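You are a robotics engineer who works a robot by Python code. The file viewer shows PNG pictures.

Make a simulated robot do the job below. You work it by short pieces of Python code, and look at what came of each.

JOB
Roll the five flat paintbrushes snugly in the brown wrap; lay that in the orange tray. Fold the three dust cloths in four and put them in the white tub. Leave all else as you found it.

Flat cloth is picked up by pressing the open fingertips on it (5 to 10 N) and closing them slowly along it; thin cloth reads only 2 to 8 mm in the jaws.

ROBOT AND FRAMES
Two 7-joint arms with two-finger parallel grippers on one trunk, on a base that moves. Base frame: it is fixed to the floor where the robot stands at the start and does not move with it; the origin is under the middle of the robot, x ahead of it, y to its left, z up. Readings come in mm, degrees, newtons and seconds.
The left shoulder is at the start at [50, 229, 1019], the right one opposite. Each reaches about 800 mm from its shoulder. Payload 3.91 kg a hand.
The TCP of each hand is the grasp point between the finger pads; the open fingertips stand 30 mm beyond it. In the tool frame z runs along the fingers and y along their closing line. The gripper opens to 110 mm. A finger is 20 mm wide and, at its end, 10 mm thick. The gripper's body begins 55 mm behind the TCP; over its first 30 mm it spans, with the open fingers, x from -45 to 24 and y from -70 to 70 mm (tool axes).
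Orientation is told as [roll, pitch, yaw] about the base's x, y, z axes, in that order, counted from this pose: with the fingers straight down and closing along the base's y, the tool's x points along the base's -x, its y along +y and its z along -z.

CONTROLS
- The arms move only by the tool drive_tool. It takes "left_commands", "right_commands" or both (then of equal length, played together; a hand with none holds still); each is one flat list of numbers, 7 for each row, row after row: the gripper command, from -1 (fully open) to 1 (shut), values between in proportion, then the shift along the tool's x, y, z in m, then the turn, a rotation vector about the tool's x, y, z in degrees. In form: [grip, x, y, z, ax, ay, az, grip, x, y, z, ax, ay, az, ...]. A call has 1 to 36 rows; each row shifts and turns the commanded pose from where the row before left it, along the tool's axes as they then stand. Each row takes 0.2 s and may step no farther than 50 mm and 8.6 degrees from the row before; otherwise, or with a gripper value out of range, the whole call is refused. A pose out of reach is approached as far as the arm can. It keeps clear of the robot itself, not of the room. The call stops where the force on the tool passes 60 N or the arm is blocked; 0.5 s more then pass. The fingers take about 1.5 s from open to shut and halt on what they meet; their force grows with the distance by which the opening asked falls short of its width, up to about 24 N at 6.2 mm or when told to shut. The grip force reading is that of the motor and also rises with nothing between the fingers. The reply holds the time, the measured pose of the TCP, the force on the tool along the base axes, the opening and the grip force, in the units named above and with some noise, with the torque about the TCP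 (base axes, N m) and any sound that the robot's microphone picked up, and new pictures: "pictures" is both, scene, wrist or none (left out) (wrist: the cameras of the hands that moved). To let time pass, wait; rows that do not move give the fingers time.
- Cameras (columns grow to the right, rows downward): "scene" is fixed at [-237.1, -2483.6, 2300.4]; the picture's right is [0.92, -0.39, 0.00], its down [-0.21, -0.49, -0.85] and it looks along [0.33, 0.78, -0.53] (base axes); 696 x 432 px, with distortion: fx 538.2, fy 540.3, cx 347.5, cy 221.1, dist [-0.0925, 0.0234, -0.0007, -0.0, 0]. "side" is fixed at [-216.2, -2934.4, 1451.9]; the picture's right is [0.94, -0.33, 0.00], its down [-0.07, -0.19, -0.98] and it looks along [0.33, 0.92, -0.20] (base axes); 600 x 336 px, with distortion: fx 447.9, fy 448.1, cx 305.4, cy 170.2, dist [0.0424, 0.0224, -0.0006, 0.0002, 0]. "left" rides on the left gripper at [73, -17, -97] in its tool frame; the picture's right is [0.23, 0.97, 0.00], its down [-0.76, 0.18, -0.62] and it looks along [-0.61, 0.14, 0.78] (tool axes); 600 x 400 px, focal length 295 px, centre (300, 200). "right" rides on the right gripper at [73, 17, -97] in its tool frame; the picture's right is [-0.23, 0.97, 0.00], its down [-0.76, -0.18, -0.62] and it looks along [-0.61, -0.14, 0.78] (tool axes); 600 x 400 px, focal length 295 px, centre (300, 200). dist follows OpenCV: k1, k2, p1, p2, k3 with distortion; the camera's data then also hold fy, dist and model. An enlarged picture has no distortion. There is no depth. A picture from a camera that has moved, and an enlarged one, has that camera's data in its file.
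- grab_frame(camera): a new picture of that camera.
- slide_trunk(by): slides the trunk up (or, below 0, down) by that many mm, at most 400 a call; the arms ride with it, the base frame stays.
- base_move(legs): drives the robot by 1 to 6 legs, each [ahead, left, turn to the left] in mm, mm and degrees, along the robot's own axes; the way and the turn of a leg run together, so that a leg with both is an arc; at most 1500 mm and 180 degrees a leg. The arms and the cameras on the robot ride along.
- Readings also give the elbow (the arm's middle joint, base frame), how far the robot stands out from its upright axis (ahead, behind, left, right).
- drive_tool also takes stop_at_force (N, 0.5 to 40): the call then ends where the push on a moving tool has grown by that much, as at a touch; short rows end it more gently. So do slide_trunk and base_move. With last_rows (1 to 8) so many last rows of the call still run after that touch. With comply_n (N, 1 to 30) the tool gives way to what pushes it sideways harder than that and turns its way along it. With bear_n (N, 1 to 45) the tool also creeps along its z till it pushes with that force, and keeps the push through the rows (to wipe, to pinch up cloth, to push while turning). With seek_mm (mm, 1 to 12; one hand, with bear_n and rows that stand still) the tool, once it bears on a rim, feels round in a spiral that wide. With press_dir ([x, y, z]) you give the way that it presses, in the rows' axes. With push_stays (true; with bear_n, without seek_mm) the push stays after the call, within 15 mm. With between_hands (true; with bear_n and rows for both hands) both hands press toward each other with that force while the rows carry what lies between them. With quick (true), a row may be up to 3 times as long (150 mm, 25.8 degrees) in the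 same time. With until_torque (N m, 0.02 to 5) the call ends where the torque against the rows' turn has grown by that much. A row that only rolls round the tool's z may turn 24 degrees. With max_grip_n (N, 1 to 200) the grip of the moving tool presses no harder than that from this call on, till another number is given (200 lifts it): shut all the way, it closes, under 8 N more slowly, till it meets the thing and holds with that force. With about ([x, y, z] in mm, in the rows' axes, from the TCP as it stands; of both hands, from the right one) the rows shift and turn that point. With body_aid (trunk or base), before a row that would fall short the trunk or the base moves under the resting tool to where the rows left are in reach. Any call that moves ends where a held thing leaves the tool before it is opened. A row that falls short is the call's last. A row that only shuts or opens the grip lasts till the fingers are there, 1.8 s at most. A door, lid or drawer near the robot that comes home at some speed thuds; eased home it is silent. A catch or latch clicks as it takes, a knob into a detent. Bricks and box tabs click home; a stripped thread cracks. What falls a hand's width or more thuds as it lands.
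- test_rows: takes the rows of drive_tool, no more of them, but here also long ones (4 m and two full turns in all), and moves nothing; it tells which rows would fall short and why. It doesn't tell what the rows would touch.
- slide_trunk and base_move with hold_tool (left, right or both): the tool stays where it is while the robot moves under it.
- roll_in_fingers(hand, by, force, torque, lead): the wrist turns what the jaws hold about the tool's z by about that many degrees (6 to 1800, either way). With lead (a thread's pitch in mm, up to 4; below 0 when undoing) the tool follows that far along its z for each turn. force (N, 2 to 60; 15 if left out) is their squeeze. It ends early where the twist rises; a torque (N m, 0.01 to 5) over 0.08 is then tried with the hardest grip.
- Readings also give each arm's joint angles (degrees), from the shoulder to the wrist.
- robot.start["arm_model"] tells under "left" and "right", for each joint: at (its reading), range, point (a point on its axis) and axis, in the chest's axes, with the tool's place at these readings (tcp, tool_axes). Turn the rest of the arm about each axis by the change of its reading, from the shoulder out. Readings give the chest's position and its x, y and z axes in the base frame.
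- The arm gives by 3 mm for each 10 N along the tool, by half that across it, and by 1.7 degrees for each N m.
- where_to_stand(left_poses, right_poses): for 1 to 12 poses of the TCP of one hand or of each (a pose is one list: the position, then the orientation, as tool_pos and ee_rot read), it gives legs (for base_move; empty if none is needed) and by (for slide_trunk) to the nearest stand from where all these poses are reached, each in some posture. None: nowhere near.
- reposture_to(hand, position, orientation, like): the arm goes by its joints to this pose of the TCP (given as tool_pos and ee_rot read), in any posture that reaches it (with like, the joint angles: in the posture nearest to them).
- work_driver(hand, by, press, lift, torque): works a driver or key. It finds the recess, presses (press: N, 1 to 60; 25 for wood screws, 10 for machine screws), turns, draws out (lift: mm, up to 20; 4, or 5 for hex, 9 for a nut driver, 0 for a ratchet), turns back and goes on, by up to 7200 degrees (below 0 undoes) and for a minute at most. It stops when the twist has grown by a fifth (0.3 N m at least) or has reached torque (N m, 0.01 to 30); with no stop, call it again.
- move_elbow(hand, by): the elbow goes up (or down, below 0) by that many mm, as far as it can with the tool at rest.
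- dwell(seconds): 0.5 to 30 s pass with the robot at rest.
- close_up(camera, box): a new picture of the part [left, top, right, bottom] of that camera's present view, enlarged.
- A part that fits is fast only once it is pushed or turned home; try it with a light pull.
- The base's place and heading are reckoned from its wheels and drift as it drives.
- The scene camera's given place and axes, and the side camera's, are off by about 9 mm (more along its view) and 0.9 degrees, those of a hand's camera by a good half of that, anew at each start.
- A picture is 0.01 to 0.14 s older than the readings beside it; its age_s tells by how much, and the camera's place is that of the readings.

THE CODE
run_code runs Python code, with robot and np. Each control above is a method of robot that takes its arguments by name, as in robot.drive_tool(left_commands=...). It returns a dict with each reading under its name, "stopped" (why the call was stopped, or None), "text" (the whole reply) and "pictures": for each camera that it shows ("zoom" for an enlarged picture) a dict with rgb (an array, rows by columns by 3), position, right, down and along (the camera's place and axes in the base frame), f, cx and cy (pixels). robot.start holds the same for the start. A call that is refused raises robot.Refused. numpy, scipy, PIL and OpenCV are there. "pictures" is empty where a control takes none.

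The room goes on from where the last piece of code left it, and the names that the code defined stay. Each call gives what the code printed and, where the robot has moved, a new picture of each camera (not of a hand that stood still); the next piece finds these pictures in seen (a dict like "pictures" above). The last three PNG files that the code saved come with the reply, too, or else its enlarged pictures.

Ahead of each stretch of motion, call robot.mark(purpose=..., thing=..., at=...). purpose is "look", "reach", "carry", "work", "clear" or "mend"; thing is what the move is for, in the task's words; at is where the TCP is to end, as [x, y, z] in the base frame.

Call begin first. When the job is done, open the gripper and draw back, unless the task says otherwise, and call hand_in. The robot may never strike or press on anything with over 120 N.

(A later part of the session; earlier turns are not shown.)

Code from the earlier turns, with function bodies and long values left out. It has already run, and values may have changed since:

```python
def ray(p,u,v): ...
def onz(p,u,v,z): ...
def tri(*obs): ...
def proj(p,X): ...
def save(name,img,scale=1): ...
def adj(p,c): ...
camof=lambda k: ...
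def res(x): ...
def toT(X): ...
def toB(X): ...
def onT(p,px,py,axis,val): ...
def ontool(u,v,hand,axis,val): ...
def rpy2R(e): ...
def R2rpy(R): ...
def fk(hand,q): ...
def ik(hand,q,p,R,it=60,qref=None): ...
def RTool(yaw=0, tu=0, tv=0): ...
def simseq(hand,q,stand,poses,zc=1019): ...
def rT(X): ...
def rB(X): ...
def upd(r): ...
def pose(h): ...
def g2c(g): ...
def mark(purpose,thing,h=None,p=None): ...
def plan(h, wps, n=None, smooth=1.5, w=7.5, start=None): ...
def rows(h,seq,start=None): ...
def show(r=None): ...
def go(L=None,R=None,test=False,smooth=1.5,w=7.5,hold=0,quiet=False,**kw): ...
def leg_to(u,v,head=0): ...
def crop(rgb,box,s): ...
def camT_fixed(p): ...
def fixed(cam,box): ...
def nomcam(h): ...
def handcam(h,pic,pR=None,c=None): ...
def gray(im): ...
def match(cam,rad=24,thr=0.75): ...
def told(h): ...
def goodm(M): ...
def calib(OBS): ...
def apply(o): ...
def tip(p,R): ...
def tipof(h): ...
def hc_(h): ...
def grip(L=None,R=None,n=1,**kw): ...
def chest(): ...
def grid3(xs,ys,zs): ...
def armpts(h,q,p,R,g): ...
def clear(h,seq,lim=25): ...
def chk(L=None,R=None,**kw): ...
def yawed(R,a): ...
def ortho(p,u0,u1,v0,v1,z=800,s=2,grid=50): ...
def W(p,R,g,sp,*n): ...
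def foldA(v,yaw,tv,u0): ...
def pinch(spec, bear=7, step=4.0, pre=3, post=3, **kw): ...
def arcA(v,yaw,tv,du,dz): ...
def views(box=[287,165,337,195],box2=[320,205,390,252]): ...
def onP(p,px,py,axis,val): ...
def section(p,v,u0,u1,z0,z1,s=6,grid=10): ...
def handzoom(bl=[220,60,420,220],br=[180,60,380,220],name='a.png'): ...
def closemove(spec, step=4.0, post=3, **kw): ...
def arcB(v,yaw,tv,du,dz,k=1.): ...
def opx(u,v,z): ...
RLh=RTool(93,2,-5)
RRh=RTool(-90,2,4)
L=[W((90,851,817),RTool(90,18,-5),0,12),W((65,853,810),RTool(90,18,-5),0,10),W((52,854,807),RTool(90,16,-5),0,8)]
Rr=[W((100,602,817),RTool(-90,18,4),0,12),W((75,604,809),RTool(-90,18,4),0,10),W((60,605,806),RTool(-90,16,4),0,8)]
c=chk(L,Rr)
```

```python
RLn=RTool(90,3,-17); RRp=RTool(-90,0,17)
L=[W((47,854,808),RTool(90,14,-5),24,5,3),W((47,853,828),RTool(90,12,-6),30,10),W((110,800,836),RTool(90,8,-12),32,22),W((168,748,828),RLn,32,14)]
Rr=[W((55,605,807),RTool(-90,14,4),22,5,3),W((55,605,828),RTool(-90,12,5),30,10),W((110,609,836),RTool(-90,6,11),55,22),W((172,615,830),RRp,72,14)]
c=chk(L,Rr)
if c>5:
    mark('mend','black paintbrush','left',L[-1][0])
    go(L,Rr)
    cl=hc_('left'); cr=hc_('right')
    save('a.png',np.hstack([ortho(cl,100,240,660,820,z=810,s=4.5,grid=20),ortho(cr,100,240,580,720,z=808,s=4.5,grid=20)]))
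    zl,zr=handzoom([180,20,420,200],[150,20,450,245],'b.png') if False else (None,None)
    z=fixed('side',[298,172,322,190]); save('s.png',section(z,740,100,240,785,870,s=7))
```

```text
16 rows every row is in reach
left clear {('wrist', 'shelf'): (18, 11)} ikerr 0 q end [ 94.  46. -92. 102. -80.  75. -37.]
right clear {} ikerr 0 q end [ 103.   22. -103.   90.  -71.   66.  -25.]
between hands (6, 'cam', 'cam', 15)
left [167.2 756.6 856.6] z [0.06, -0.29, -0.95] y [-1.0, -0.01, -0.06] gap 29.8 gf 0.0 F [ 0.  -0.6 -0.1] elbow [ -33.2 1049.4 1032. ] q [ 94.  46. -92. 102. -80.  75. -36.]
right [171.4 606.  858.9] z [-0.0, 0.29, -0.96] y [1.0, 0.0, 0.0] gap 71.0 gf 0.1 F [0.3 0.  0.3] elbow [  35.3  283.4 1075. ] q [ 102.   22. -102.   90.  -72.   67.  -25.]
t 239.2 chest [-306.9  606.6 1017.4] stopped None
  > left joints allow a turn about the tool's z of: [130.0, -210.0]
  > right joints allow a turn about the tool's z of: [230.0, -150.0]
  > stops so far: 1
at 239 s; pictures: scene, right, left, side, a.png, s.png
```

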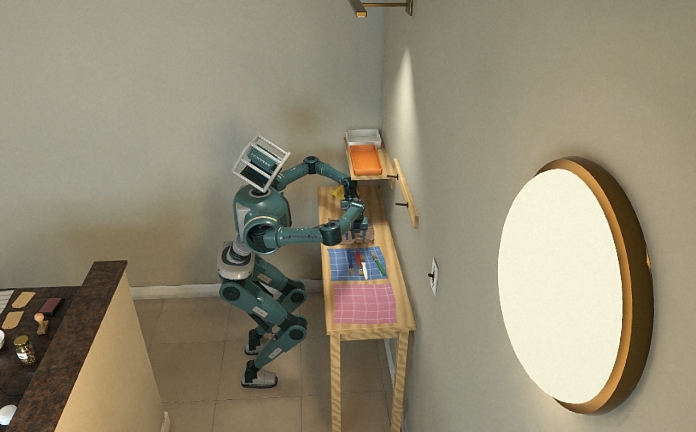

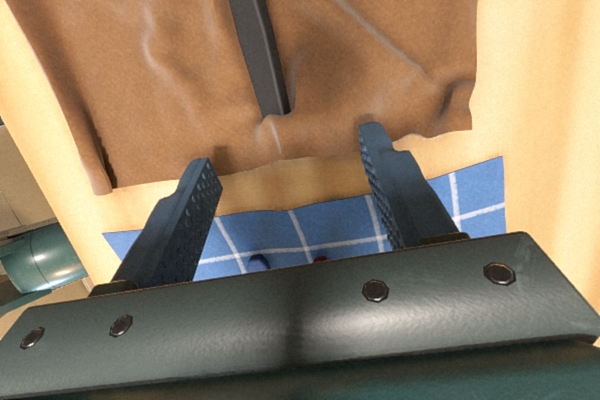

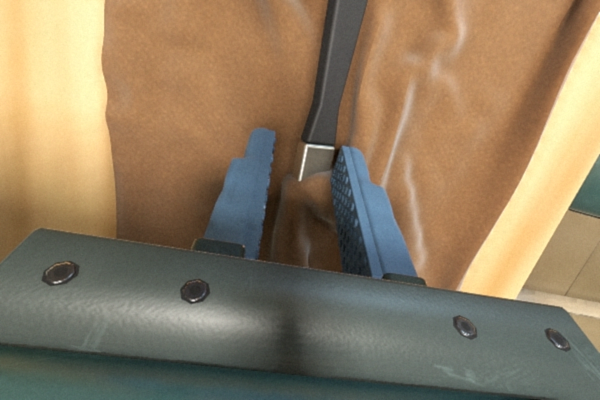

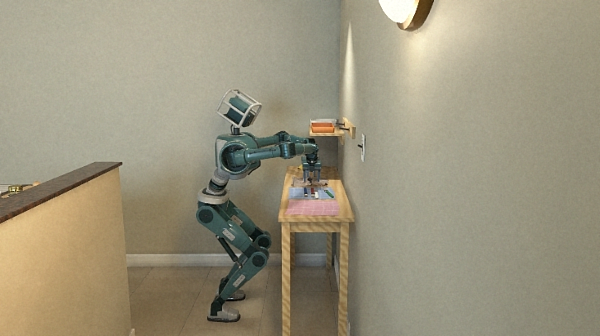

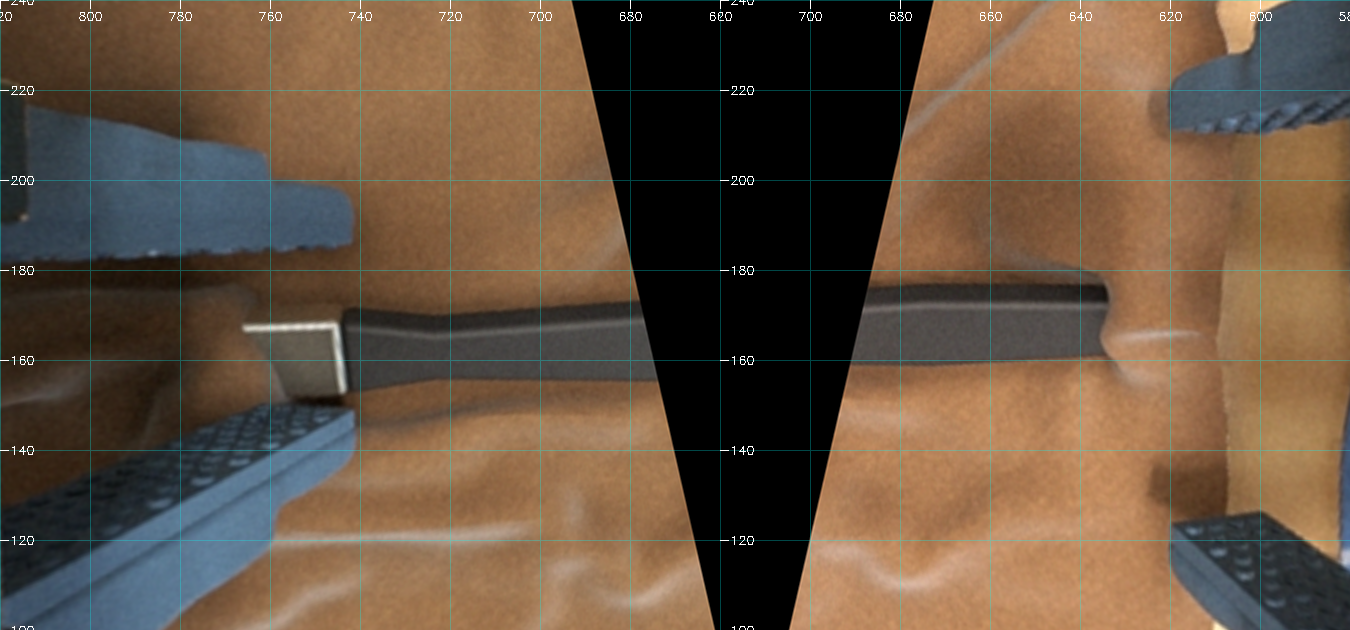

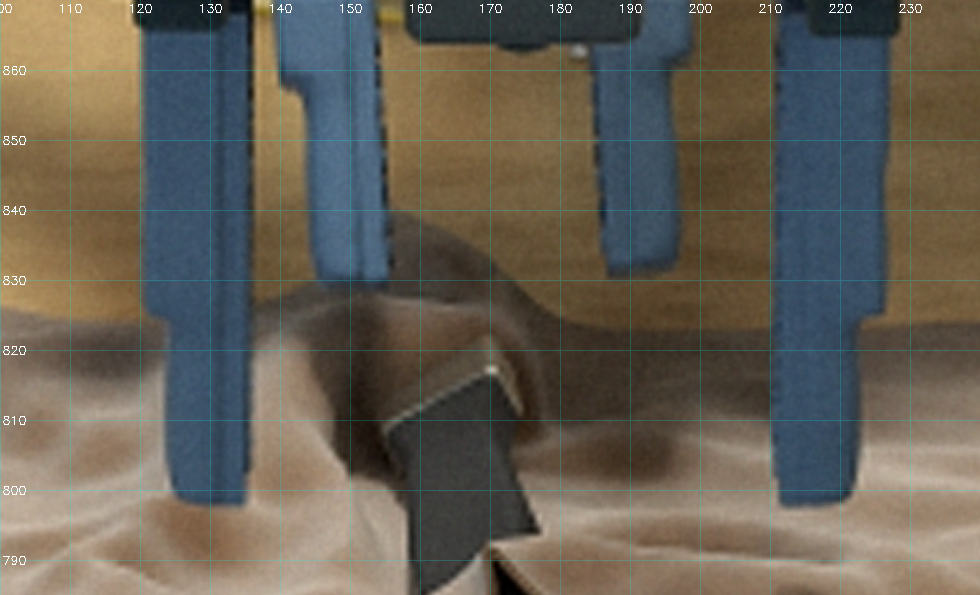

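```python
RLn=RTool(92,14,-14); RRp=RTool(-90,0,32)
L=[W((163,746,826),RTool(91,8,-16),28,6,3),W((162,736,822),RLn,26,6)]
Rr=[W((171,618,824),RTool(-90,0,28),70,6,3),W((170,624,812),RRp,70,6)]
c=chk(L,Rr)
if c>5:
    go(L,Rr,quiet=True)
    mark('mend','brown wrap','right',tip((170,624,805),RRp))
    go(None,[W((170,624,801.5),RRp,70,3)],stop_at_force=7)
    print(tipof('right'))
    cl=hc_('left')
    zl=robot.close_up(camera='left',box=[220,60,420,220])['pictures']['zoom']; save('a.png',zl['rgb'],1.5)
    z=fixed('side',[298,172,322,190]); save('s.png',section(z,736,100,240,785,870,s=7))
```

```text
7 rows every row is in reach
left clear {('wrist', 'shelf'): (21, 0)} ikerr 0 q end [ 95.  48. -94. 113. -94.  70. -24.]
right clear {} ikerr 0 q end [ 94.  30. -99.  95. -71.  55. -31.]
between hands (8, 'cam', 'cam', 0)
left [154.4 743.9 849.6] z [0.23, -0.24, -0.94] y [-0.97, -0.03, -0.23] gap 26.7 gf 0.0 F [ 0.2 -0.6 -0.1] elbow [ -38.1 1054.  1035. ] q [ 95.  48. -94. 113. -94.  70. -24.]
right [171.1 608.2 829.1] z [0.0, 0.53, -0.85] y [1.0, -0.0, 0.0] gap 69.4 gf 0.0 F [ 0.1 -0.4  5.7] elbow [  25.9  245.4 1031. ] q [ 93.  29. -99.  94. -71.  53. -32.]
t 242.7 chest [-307.3  606.6 1018.4] stopped None
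  > right joints allow a turn about the tool's z of: [250.0, -140.0]
  > stops so far: 1
[171.1 624.2 803.7]
at 243 s; pictures: scene, right, left, side, a.png, s.png
```

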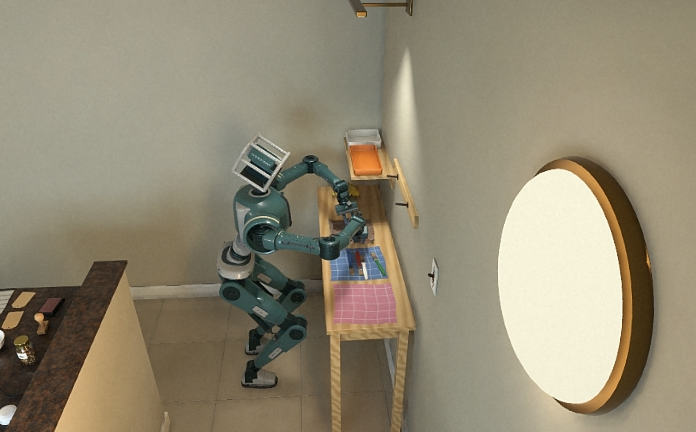

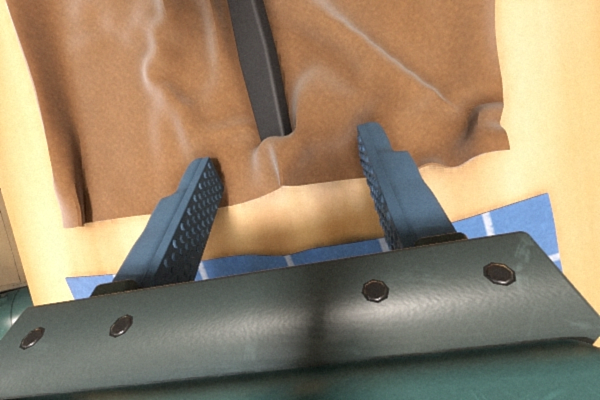

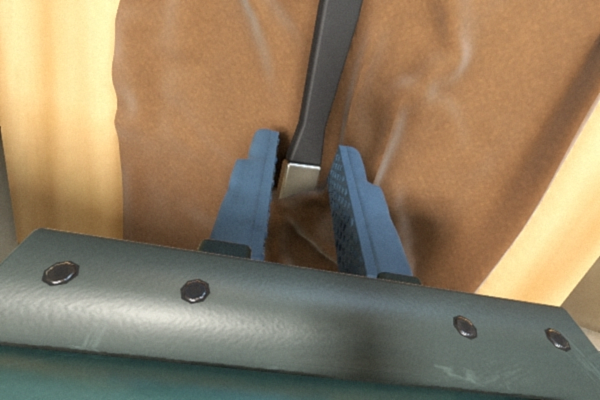

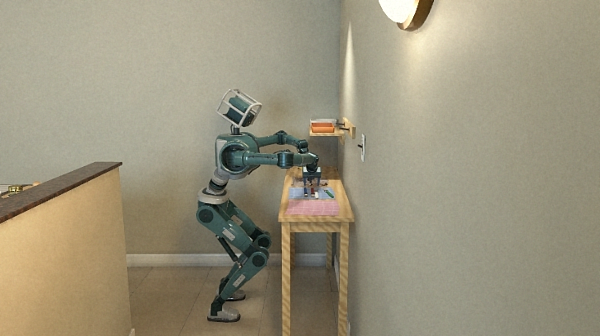

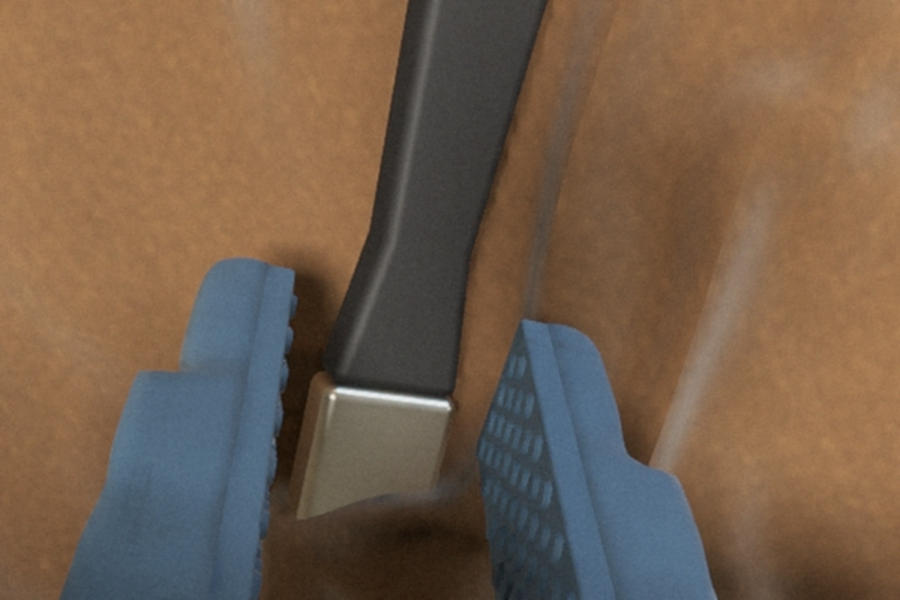

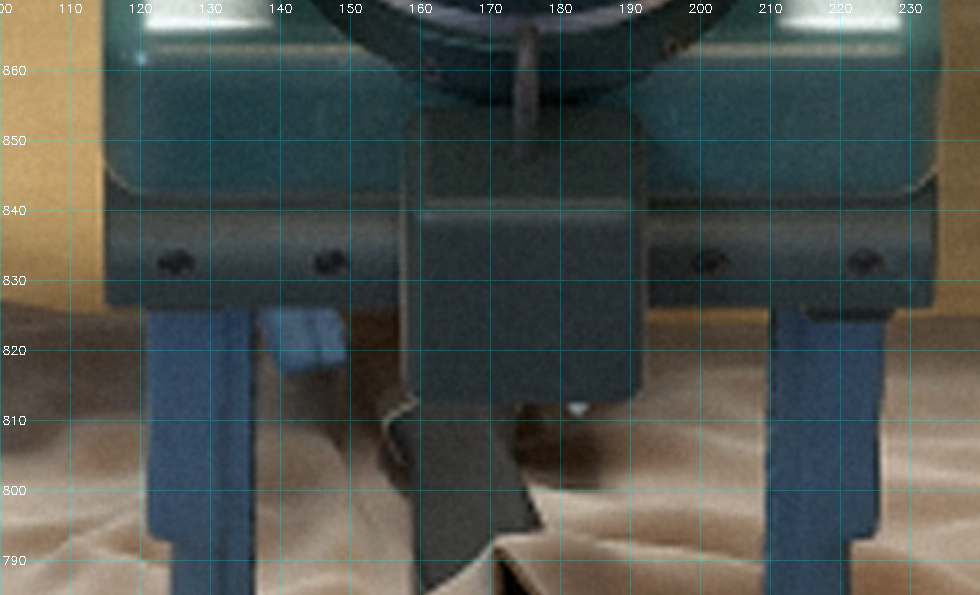

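```python
mark('mend','black paintbrush','left',tip((164.5,735,809.5),RLn))
go([W((164.5,735,809.5),RLn,26,6)],None,stop_at_force=5)
closemove({'left':((0,0,0),0)},max_grip_n=12,post=2)
zl=robot.close_up(camera='left',box=[220,60,420,220])['pictures']['zoom']; save('a.png',zl['rgb'],1.5)
```

```text
left [157.3 742.4 838.2] z [0.23, -0.24, -0.94] y [-0.97, -0.03, -0.23] gap 26.7 gf 0.0 F [ 0.2 -0.9  0.5] elbow [ -36.  1051.9 1030.1] q [ 93.  47. -94. 112. -95.  69. -24.]
right [171.  608.1 829.1] z [0.0, 0.53, -0.85] y [1.0, -0.0, 0.0] gap 69.4 gf 0.0 F [ 0.5 -0.3  5.4] elbow [  25.9  245.4 1031. ] q [ 93.  29. -99.  94. -71.  53. -32.]
t 243.8 chest [-307.3  606.6 1018.4] stopped None
  > left joints allow a turn about the tool's z of: [140.0, -190.0]
  > stops so far: 1
left [157.1 742.2 838.2] z [0.23, -0.24, -0.94] y [-0.97, -0.03, -0.23] gap 19.5 gf 11.4 F [ 0.3 -0.9  1.3] elbow [ -36.3 1052.6 1029.9] q [ 93.  47. -94. 112. -95.  69. -24.]
right [171.  608.1 829.1] z [0.0, 0.53, -0.85] y [1.0, -0.0, 0.0] gap 69.4 gf 0.1 F [ 0.3 -0.6  5.5] elbow [  25.9  245.4 1031. ] q [ 93.  29. -99.  94. -71.  53. -32.]
t 245.8 chest [-307.4  606.5 1018.4] stopped None
  > left joints allow a turn about the tool's z of: [140.0, -190.0]
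  > stops so far: 1
left tip [164.2 735.  810. ]
at 246 s; pictures: scene, left, side, a.png
```

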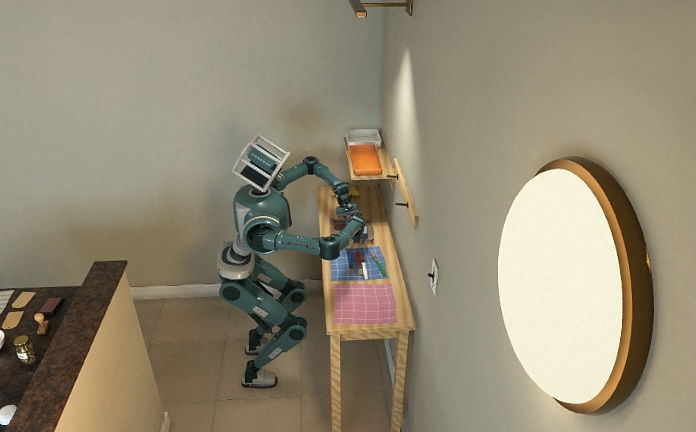

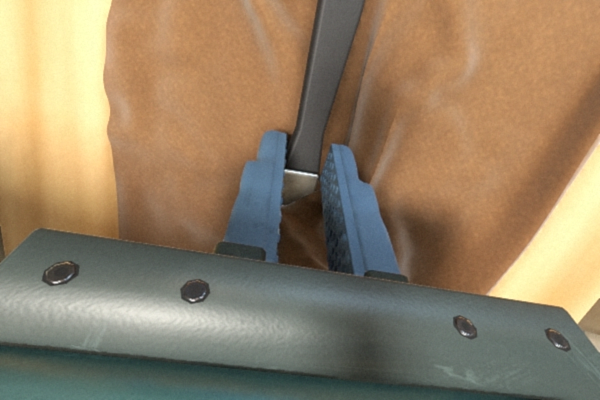

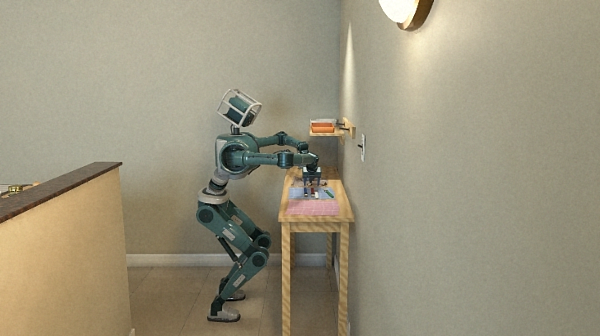

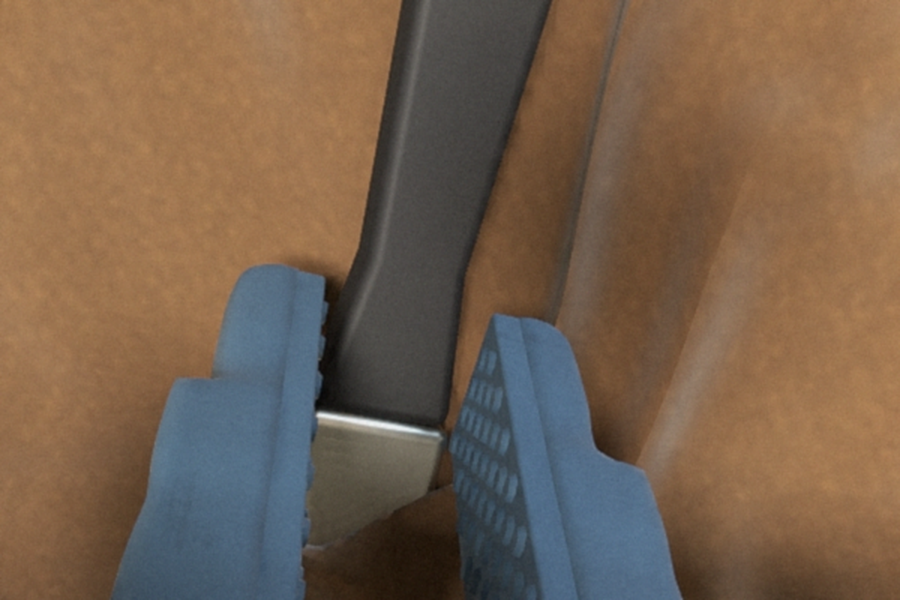

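```python
L=[W((164,741,813),RLn,0,4),W((163,767,816),RLn,0,4)]
c=chk(L,None)
if c>5:
    mark('mend','black paintbrush','left',L[-1][0])
    go(L,None,stop_at_force=10)
    handzoom([220,60,420,220],[180,40,380,200])
    cr=hc_('right'); cl=hc_('left')
    save('b.png',np.hstack([ortho(cl,100,240,690,850,z=810,s=4.5,grid=20),ortho(cr,100,240,580,720,z=808,s=4.5,grid=20)]))
```

```text
10 rows every row is in reach
left clear {} ikerr 0 q end [ 94.  53. -94. 113. -93.  69. -29.]
left [156.6 772.9 844.5] z [0.23, -0.24, -0.94] y [-0.97, -0.04, -0.23] gap 19.5 gf 10.8 F [ 0.1 -4.2 -0.7] elbow [ -56.2 1071.3 1029. ] q [ 93.  52. -94. 113. -93.  69. -29.]
right [170.7 609.  829. ] z [0.0, 0.54, -0.84] y [1.0, -0.0, 0.0] gap 69.8 gf 0.1 F [0.6 2.2 5.1] elbow [  25.7  246.  1030.2] q [ 93.  29. -99.  94. -71.  53. -32.]
t 248.5 chest [-307.2  606.5 1018.4] stopped None
  > left joints allow a turn about the tool's z of: [140.0, -200.0]
  > stops so far: 1
at 249 s; pictures: scene, left, side, a.png, b.png
```

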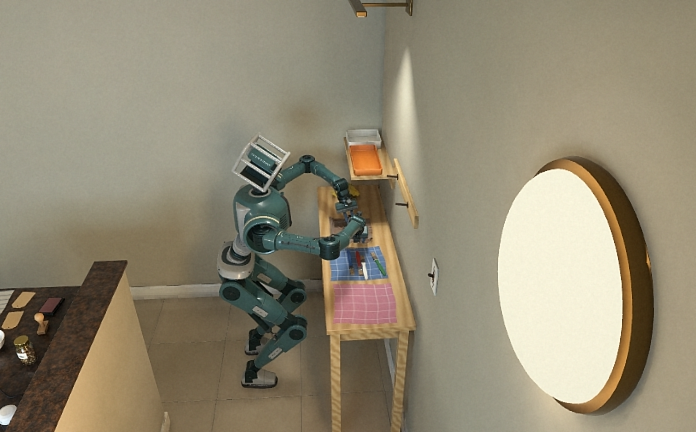

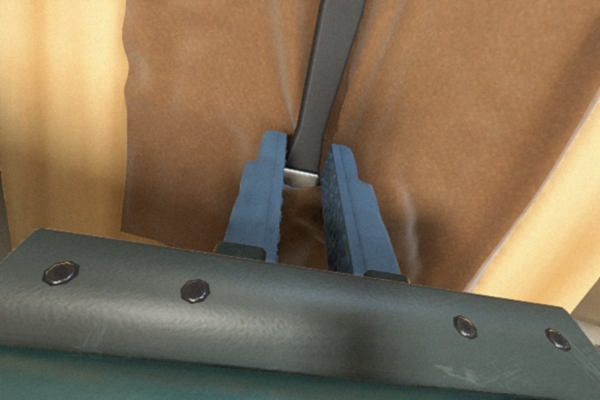

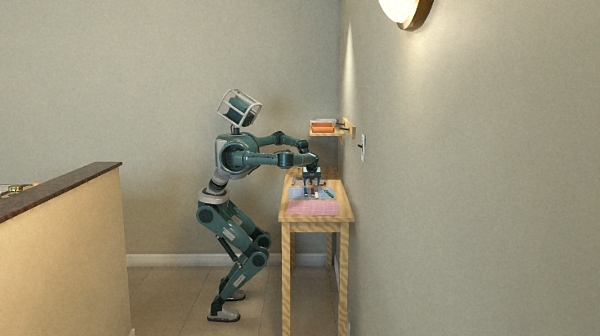

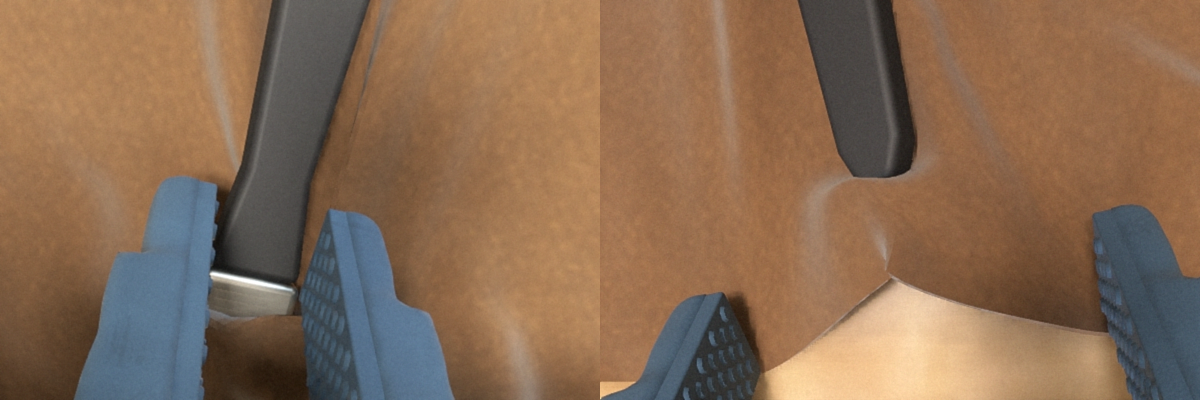

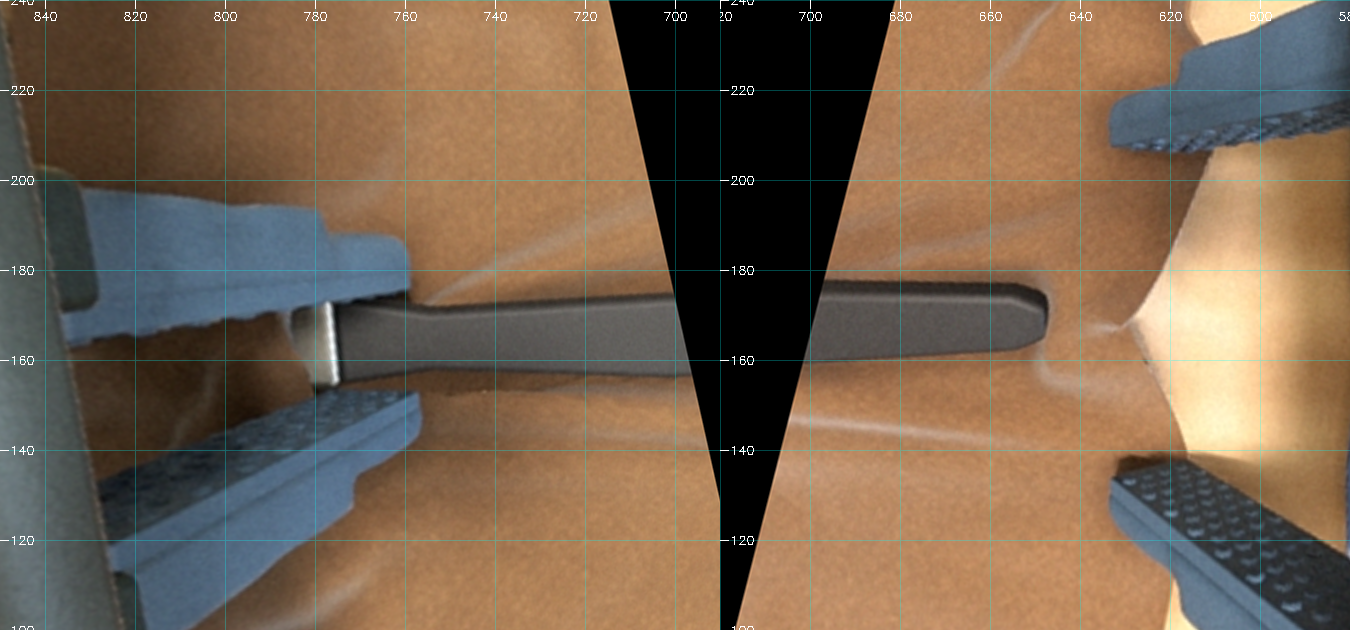

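```python
RLn2=RTool(92,12,-20)
L=[W((163,773,818),RLn,0,3),W((163,775,822),RLn2,0,3,3)]
c=chk(L,None)
if c>5:
    go(L,None,stop_at_force=8)
    handzoom([220,60,420,220],[180,40,380,200])
    cr=hc_('right'); cl=hc_('left')
    save('b.png',np.hstack([ortho(cl,100,240,690,850,z=810,s=4.5,grid=20),ortho(cr,100,240,580,720,z=808,s=4.5,grid=20)]))
```

```text
8 rows every row is in reach
left clear {} ikerr 0 q end [ 92.  56. -92. 111. -86.  67. -37.]
left [157.1 785.8 849.8] z [0.2, -0.34, -0.92] y [-0.98, -0.03, -0.2] gap 19.5 gf 10.7 F [ 0.7 -2.7 -0.2] elbow [ -72.5 1084.6 1023. ] q [ 92.  56. -91. 111. -87.  67. -37.]
right [170.5 608.9 828.8] z [0.0, 0.54, -0.84] y [1.0, 0.0, 0.0] gap 69.8 gf 0.0 F [0.5 1.7 5.2] elbow [  26.   245.2 1030.9] q [ 93.  29. -99.  94. -72.  53. -32.]
t 254.1 chest [-307.3  606.6 1018.4] stopped None
  > left joints allow a turn about the tool's z of: [130.0, -210.0]
  > stops so far: 1
at 255 s; pictures: scene, left, side, a.png, b.png
```

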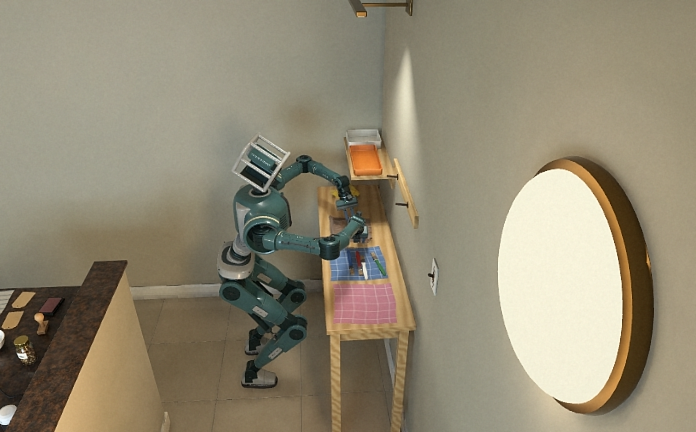

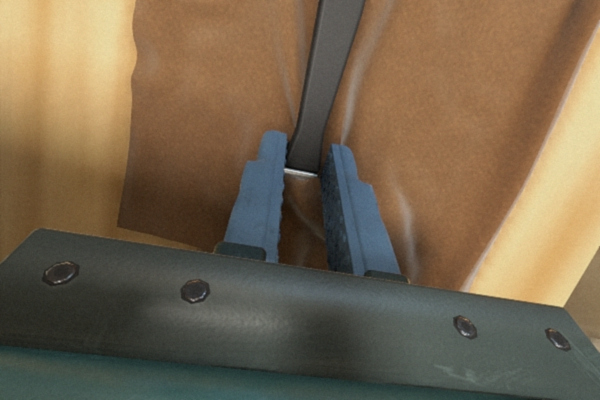

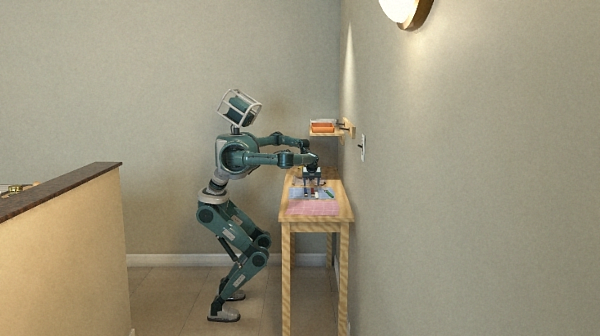

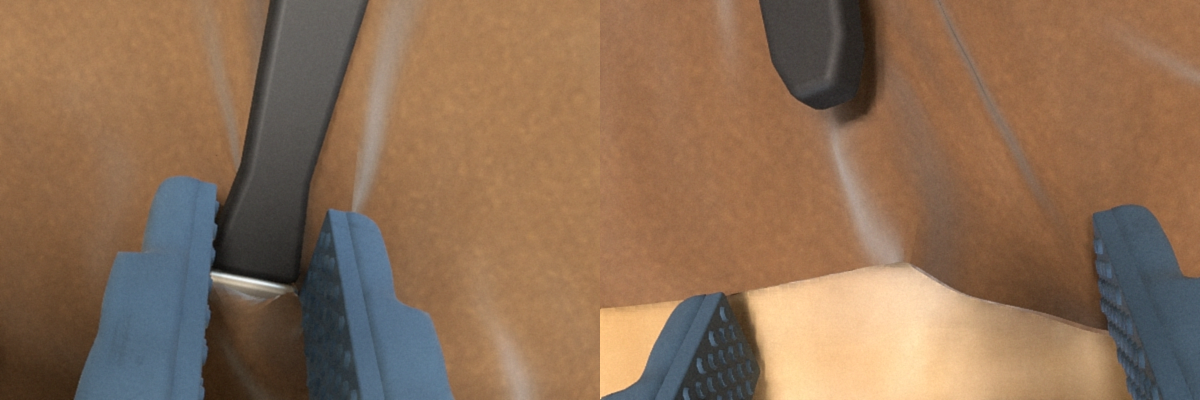

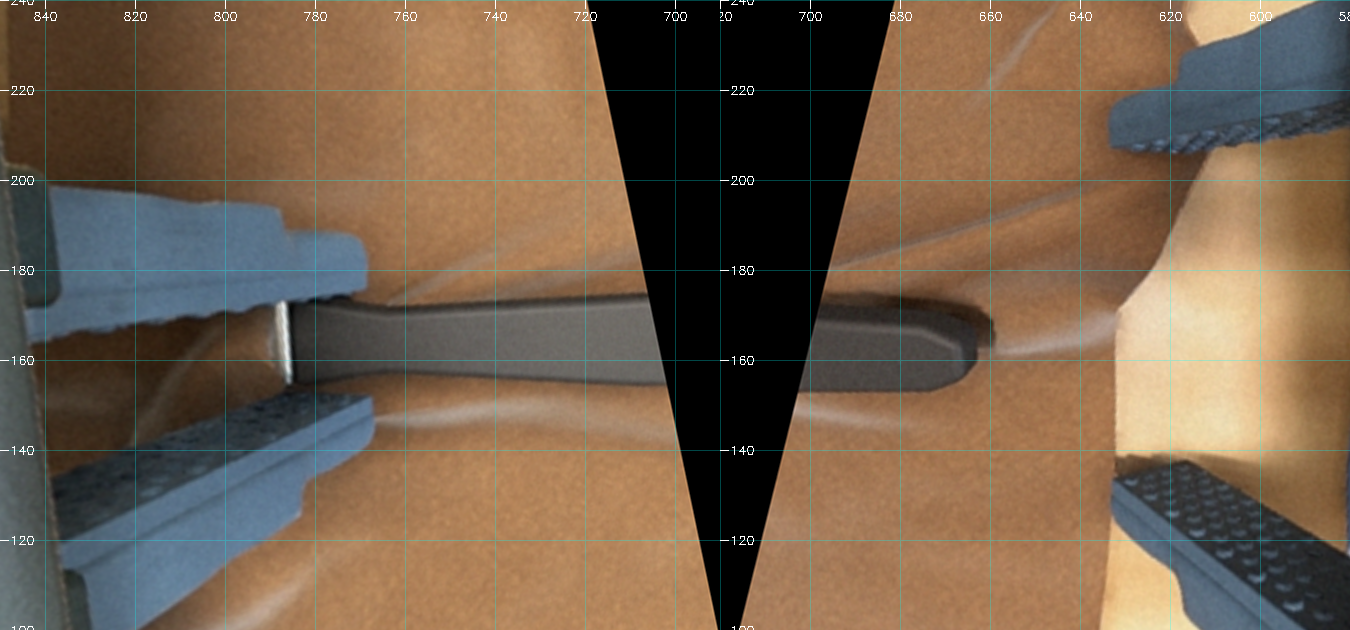

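```python
z=fixed('scene',[336,215,372,248]); save('s2.png',z['rgb'],1.5)
RRb=RTool(-88,9,28)
Rr=[W((170,622,818),RRp,66,8),W((167,640,828),RTool(-89,5,30),44,12),W((166,676,824),RRb,32,10)]
pL,RL_=pose('left')
c=chk([(pL,RL_,0,10)],Rr)
if c>5:
    mark('mend','black paintbrush','right',Rr[-1][0])
    go(None,Rr,stop_at_force=5)
    handzoom([220,60,420,220],[180,60,380,220])
    z=fixed('scene',[336,215,372,248]); save('s.png',z['rgb'],1.5)
```

```text
9 rows every row is in reach
left clear {} ikerr 0 q end [ 92.  56. -91. 111. -87.  67. -37.]
right clear {} ikerr 0 q end [ 100.   20. -103.   97.  -83.   51.  -19.]
between hands (9, 'cam', 'cam', 8)
left [157.1 786.2 849.5] z [0.2, -0.34, -0.92] y [-0.98, -0.03, -0.2] gap 19.5 gf 10.9 F [-0.1 -0.7 -0.3] elbow [ -72.5 1084.6 1023. ] q [ 92.  56. -91. 111. -87.  67. -37.]
right [162.3 660.9 847.5] z [0.13, 0.47, -0.87] y [0.99, 0.02, 0.16] gap 33.2 gf 0.1 F [ 0.5 -0.2  0.1] elbow [  39.   290.8 1065. ] q [ 100.   20. -103.   97.  -82.   50.  -18.]
t 259.1 chest [-306.9  606.6 1018.3] stopped None
  > right joints allow a turn about the tool's z of: [240.0, -150.0]
  > stops so far: 1
at 259 s; pictures: scene, right, side, s2.png, a.png, s.png
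```

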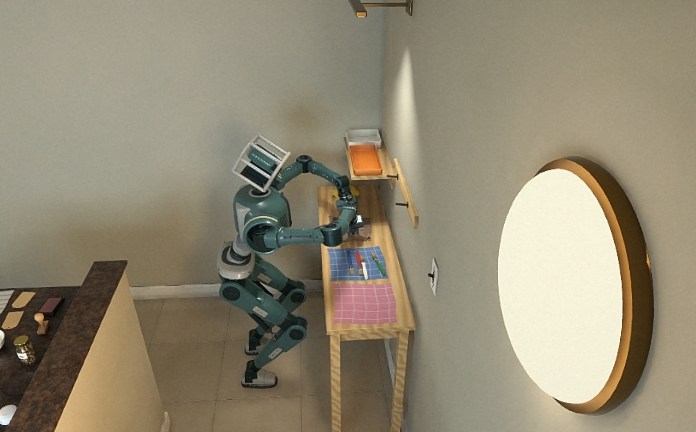

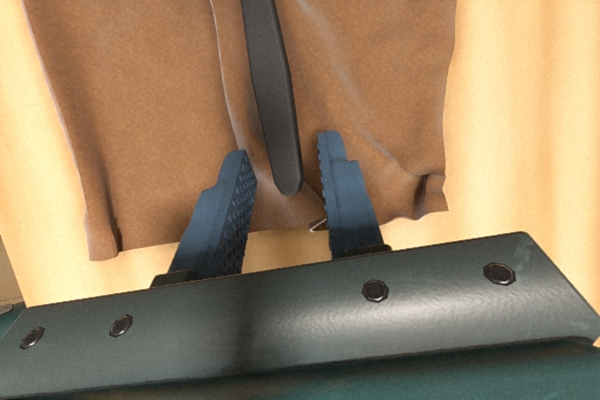

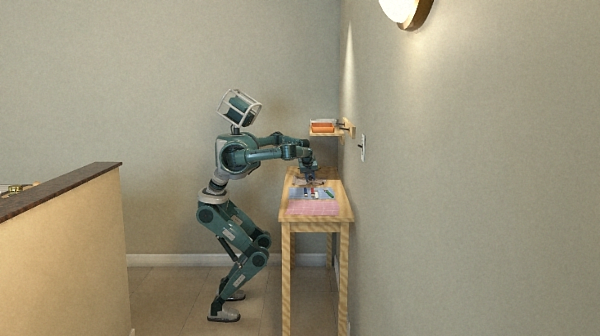

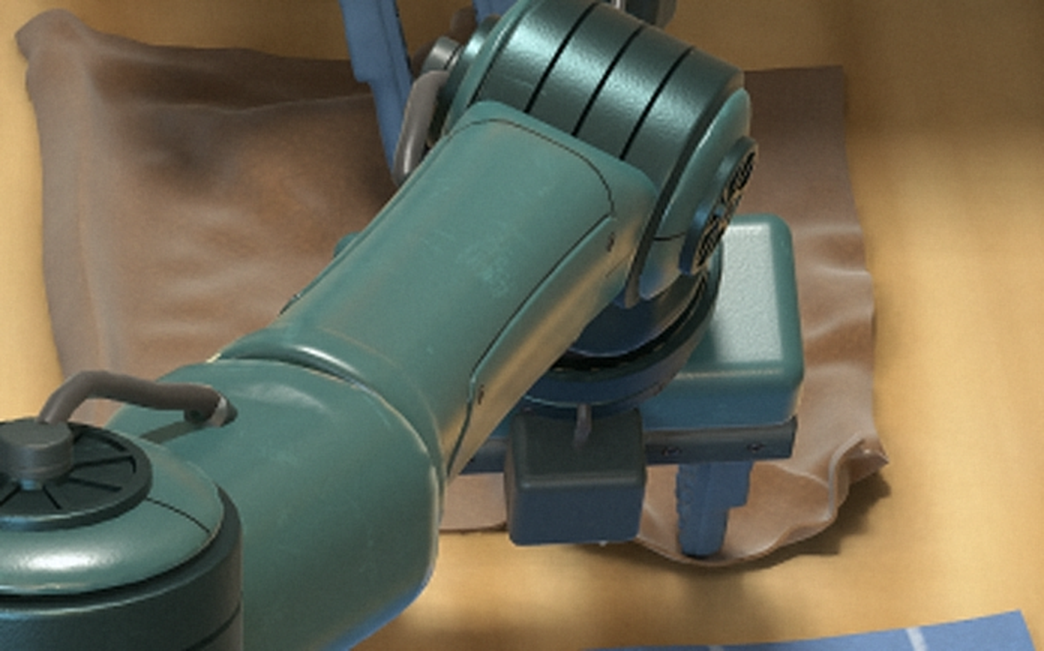

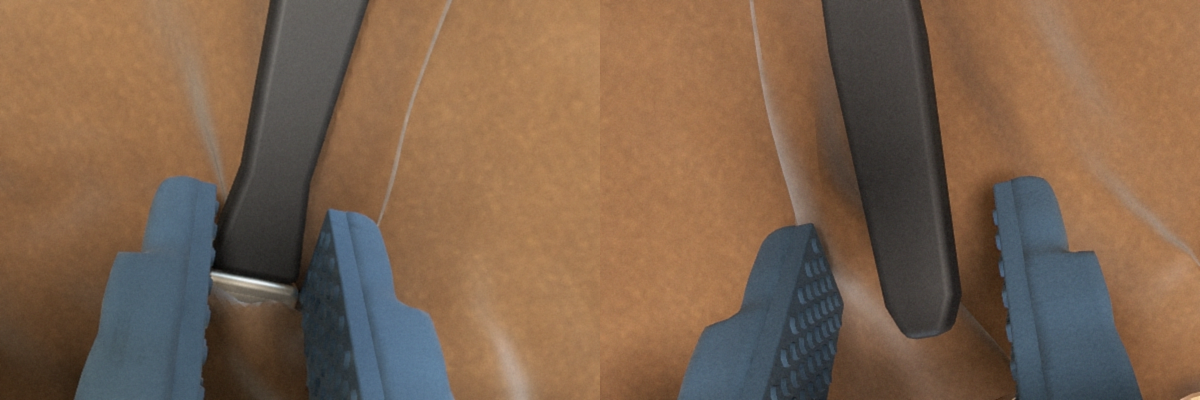

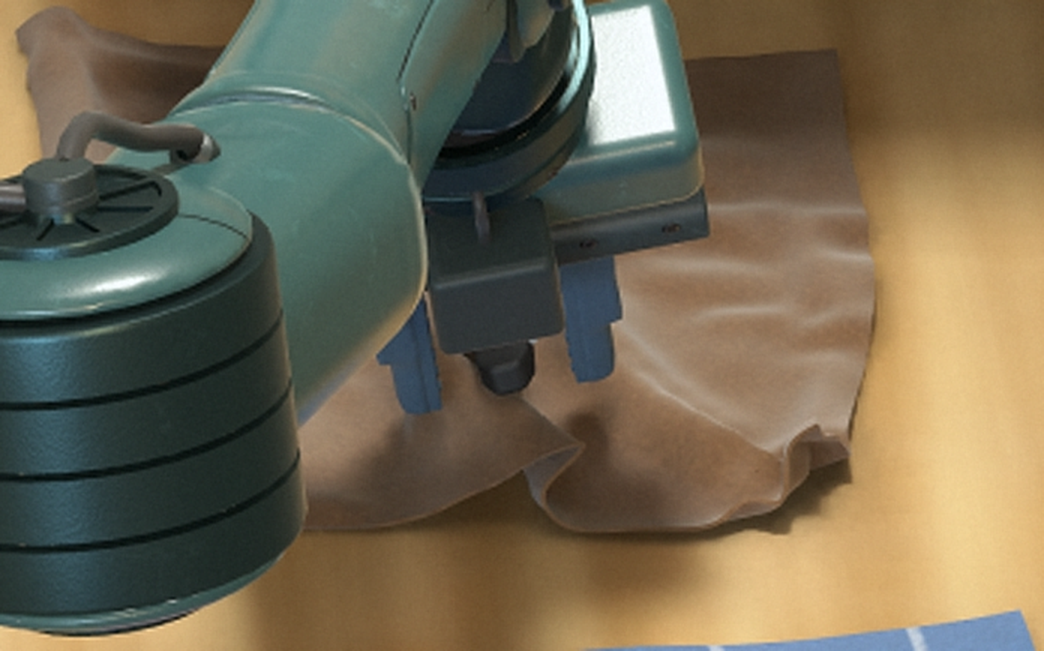

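```python
zr=handcam('right',robot.close_up(camera='right',box=[180,60,380,220])['pictures']['zoom'])
c1=proj(cr,[[163,663.5,808]])[0]
X,e=tri((zr,328,333),(cr,*c1)); print(X,e)
print(tri((zr,328,333),(z,512/1.5,385/1.5)))
p,R=pose('right'); print(R.T@(X-p), tipof('right'))
```

```text
[166.3 657.9 825.1] [0.2, 0.2]
(array([166.3, 658.1, 827.3]), [0.2, 0.2])
[-13.4   0.3  18.7] [166.3 675.  821.3]
at 259 s; pictures: 447_zoom.png
```

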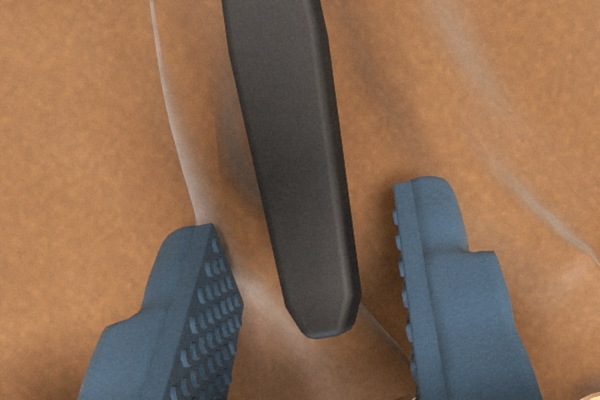

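```python
closemove({'right':((0,0,0),-2)},max_grip_n=18,post=2,step=6)
RLp=RTool(90,0,-10)
L=[W((163,777,824),RLn2,34,6,2),W((163,795,828),RTool(91,6,-15),58,10),W((162,812,818),RLp,62,8)]
Rr=[W((166,675,820),RRb,0,6,3),W((166,668,816),RRb,0,6),W((166,661,811),RRb,0,6)]
c=chk(L,Rr)
if c>5:
    mark('mend','brown wrap','left',L[-1][0])
    go(L,Rr,stop_at_force=8)
    cl=hc_('left');cr=hc_('right')
    save('b.png',np.hstack([ortho(cl,100,240,720,880,z=808,s=4.5,grid=20),ortho(cr,100,240,600,740,z=808,s=4.5,grid=20)]))
```

```text
left [157.  786.3 849.4] z [0.2, -0.34, -0.92] y [-0.98, -0.03, -0.2] gap 19.2 gf 10.3 F [-0.6 -0.4 -0.5] elbow [ -72.5 1084.6 1023. ] q [ 92.  56. -91. 111. -86.  67. -37.]
right [162.9 661.1 845.4] z [0.14, 0.47, -0.87] y [0.99, 0.02, 0.16] gap 14.6 gf 16.5 F [ 0.9 -0.3  0. ] elbow [  39.9  292.1 1064.9] q [ 100.   20. -103.   97.  -83.   50.  -18.]
t 261.0 chest [-306.9  606.6 1018.3] stopped None
  > right joints allow a turn about the tool's z of: [240.0, -150.0]
  > stops so far: 1
right tip [166.9 675.1 819.2]
8 rows every row is in reach
left clear {('wrist', 'shelf'): (21, 5)} ikerr 0 q end [ 95.  51. -93. 100. -80.  82. -42.]
right clear {} ikerr 0 q end [  99.   23. -104.   98.  -84.   49.  -19.]
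between hands (10, 'cam', 'cam', 0)
left [162.1 816.8 848. ] z [0.0, -0.17, -0.98] y [-1.0, 0.0, -0.0] gap 62.6 gf 0.1 F [ 0.  -0.3 -0.3] elbow [ -51.2 1065.5 1037.9] q [ 96.  51. -95. 100. -80.  81. -42.]
right [161.4 646.4 837.2] z [0.13, 0.47, -0.87] y [0.98, 0.04, 0.17] gap 14.3 gf 15.8 F [ 0.6 -0.1  0.2] elbow [  35.9  278.1 1060.2] q [  99.   23. -104.   98.  -83.   50.  -20.]
t 263.4 chest [-306.9  606.6 1017.7] stopped None
  > left joints allow a turn about the tool's z of: [130.0, -210.0]
  > right joints allow a turn about the tool's z of: [240.0, -150.0]
  > stops so far: 1
at 263 s; pictures: scene, right, left, side, b.png
```

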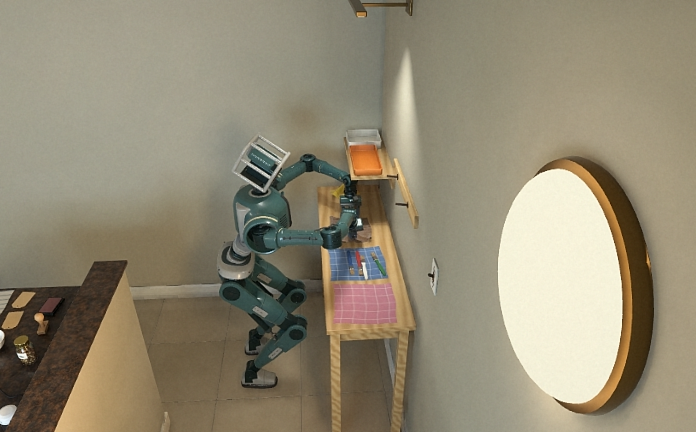

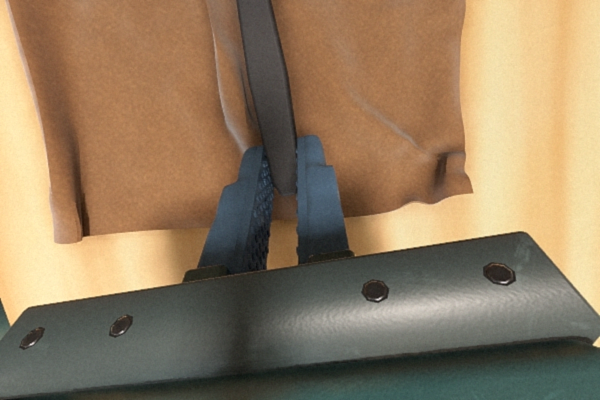

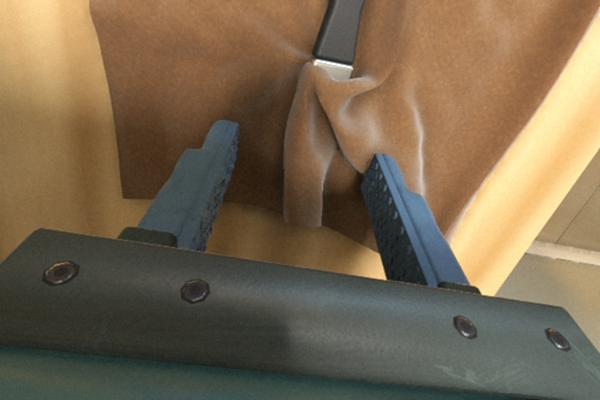

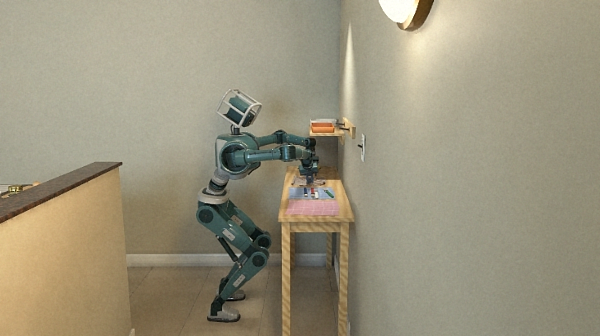

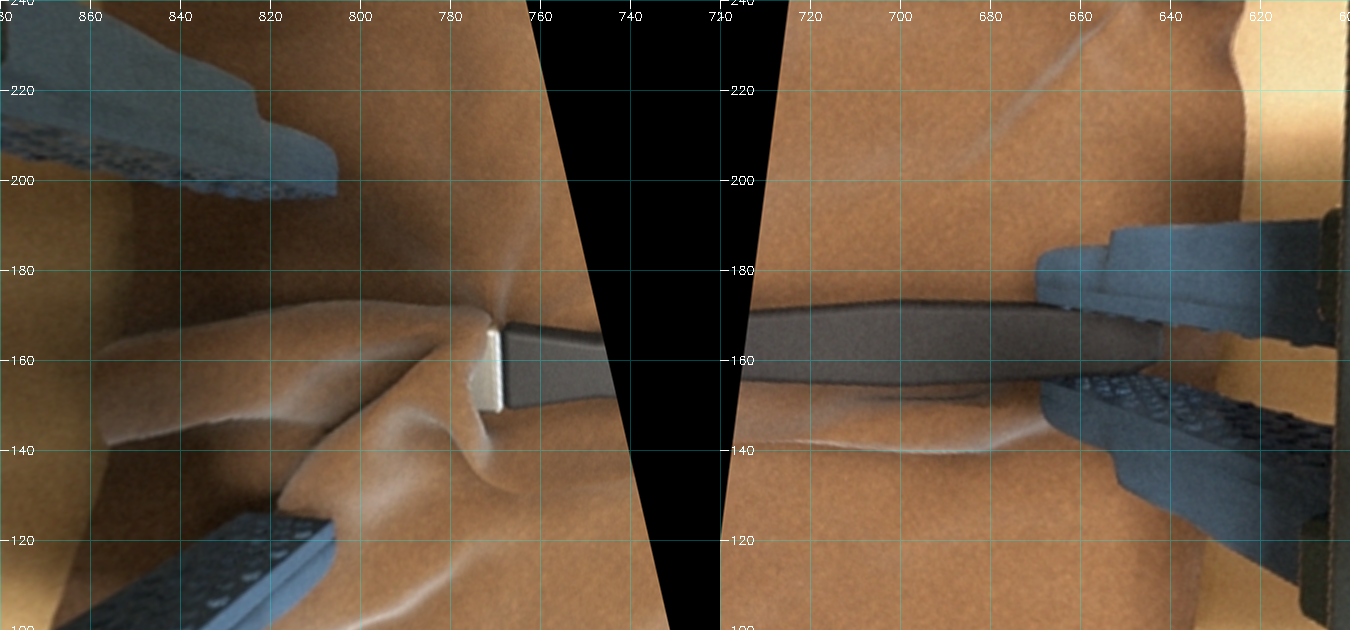

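```python
go([W((160,824,809),RLp,62,6),W((160,826,800.5),RLp,62,3)],None,stop_at_force=10)
print(tipof('left'))
mark('mend','black paintbrush','right',tip((169,606,816),RRb))
go(None,[W((169,606,816),RRb,0,5)],stop_at_force=12)
cl=hc_('left');cr=hc_('right')
save('b.png',np.hstack([ortho(cl,100,240,720,880,z=808,s=4.5,grid=20),ortho(cr,100,240,560,700,z=808,s=4.5,grid=20)]))
```

```text
left [160.4 831.  831.7] z [0.0, -0.17, -0.98] y [-1.0, 0.0, -0.0] gap 61.7 gf 0.0 F [ 0.8 -0.5  3.9] elbow [ -58.4 1073.7 1031.1] q [ 94.  53. -96. 101. -81.  80. -44.]
right [161.3 646.4 837.4] z [0.14, 0.47, -0.87] y [0.98, 0.04, 0.17] gap 14.3 gf 15.7 F [0.4 0.3 0.2] elbow [  35.9  278.1 1060.2] q [  99.   23. -104.   98.  -83.   50.  -20.]
t 265.7 chest [-307.1  606.5 1017.7] stopped None
  > left joints allow a turn about the tool's z of: [120.0, -220.0]
  > stops so far: 1
[160.5 825.8 802.2]
left [160.6 830.2 831.9] z [0.0, -0.18, -0.98] y [-1.0, 0.0, -0.0] gap 61.7 gf 0.1 F [ 0.5 -2.2  3.7] elbow [ -58.4 1073.7 1031.1] q [ 94.  53. -96. 101. -81.  80. -44.]
right [164.8 591.9 841.7] z [0.14, 0.47, -0.87] y [0.98, 0.03, 0.17] gap 14.3 gf 15.5 F [0.2 2.6 0. ] elbow [  15.9  231.5 1057. ] q [  99.   32. -103.  103.  -82.   51.  -26.]
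t 268.6 chest [-307.1  606.5 1017.7] stopped None
  > right joints allow a turn about the tool's z of: [240.0, -140.0]
  > stops so far: 1
at 269 s; pictures: scene, right, left, side, b.png
```

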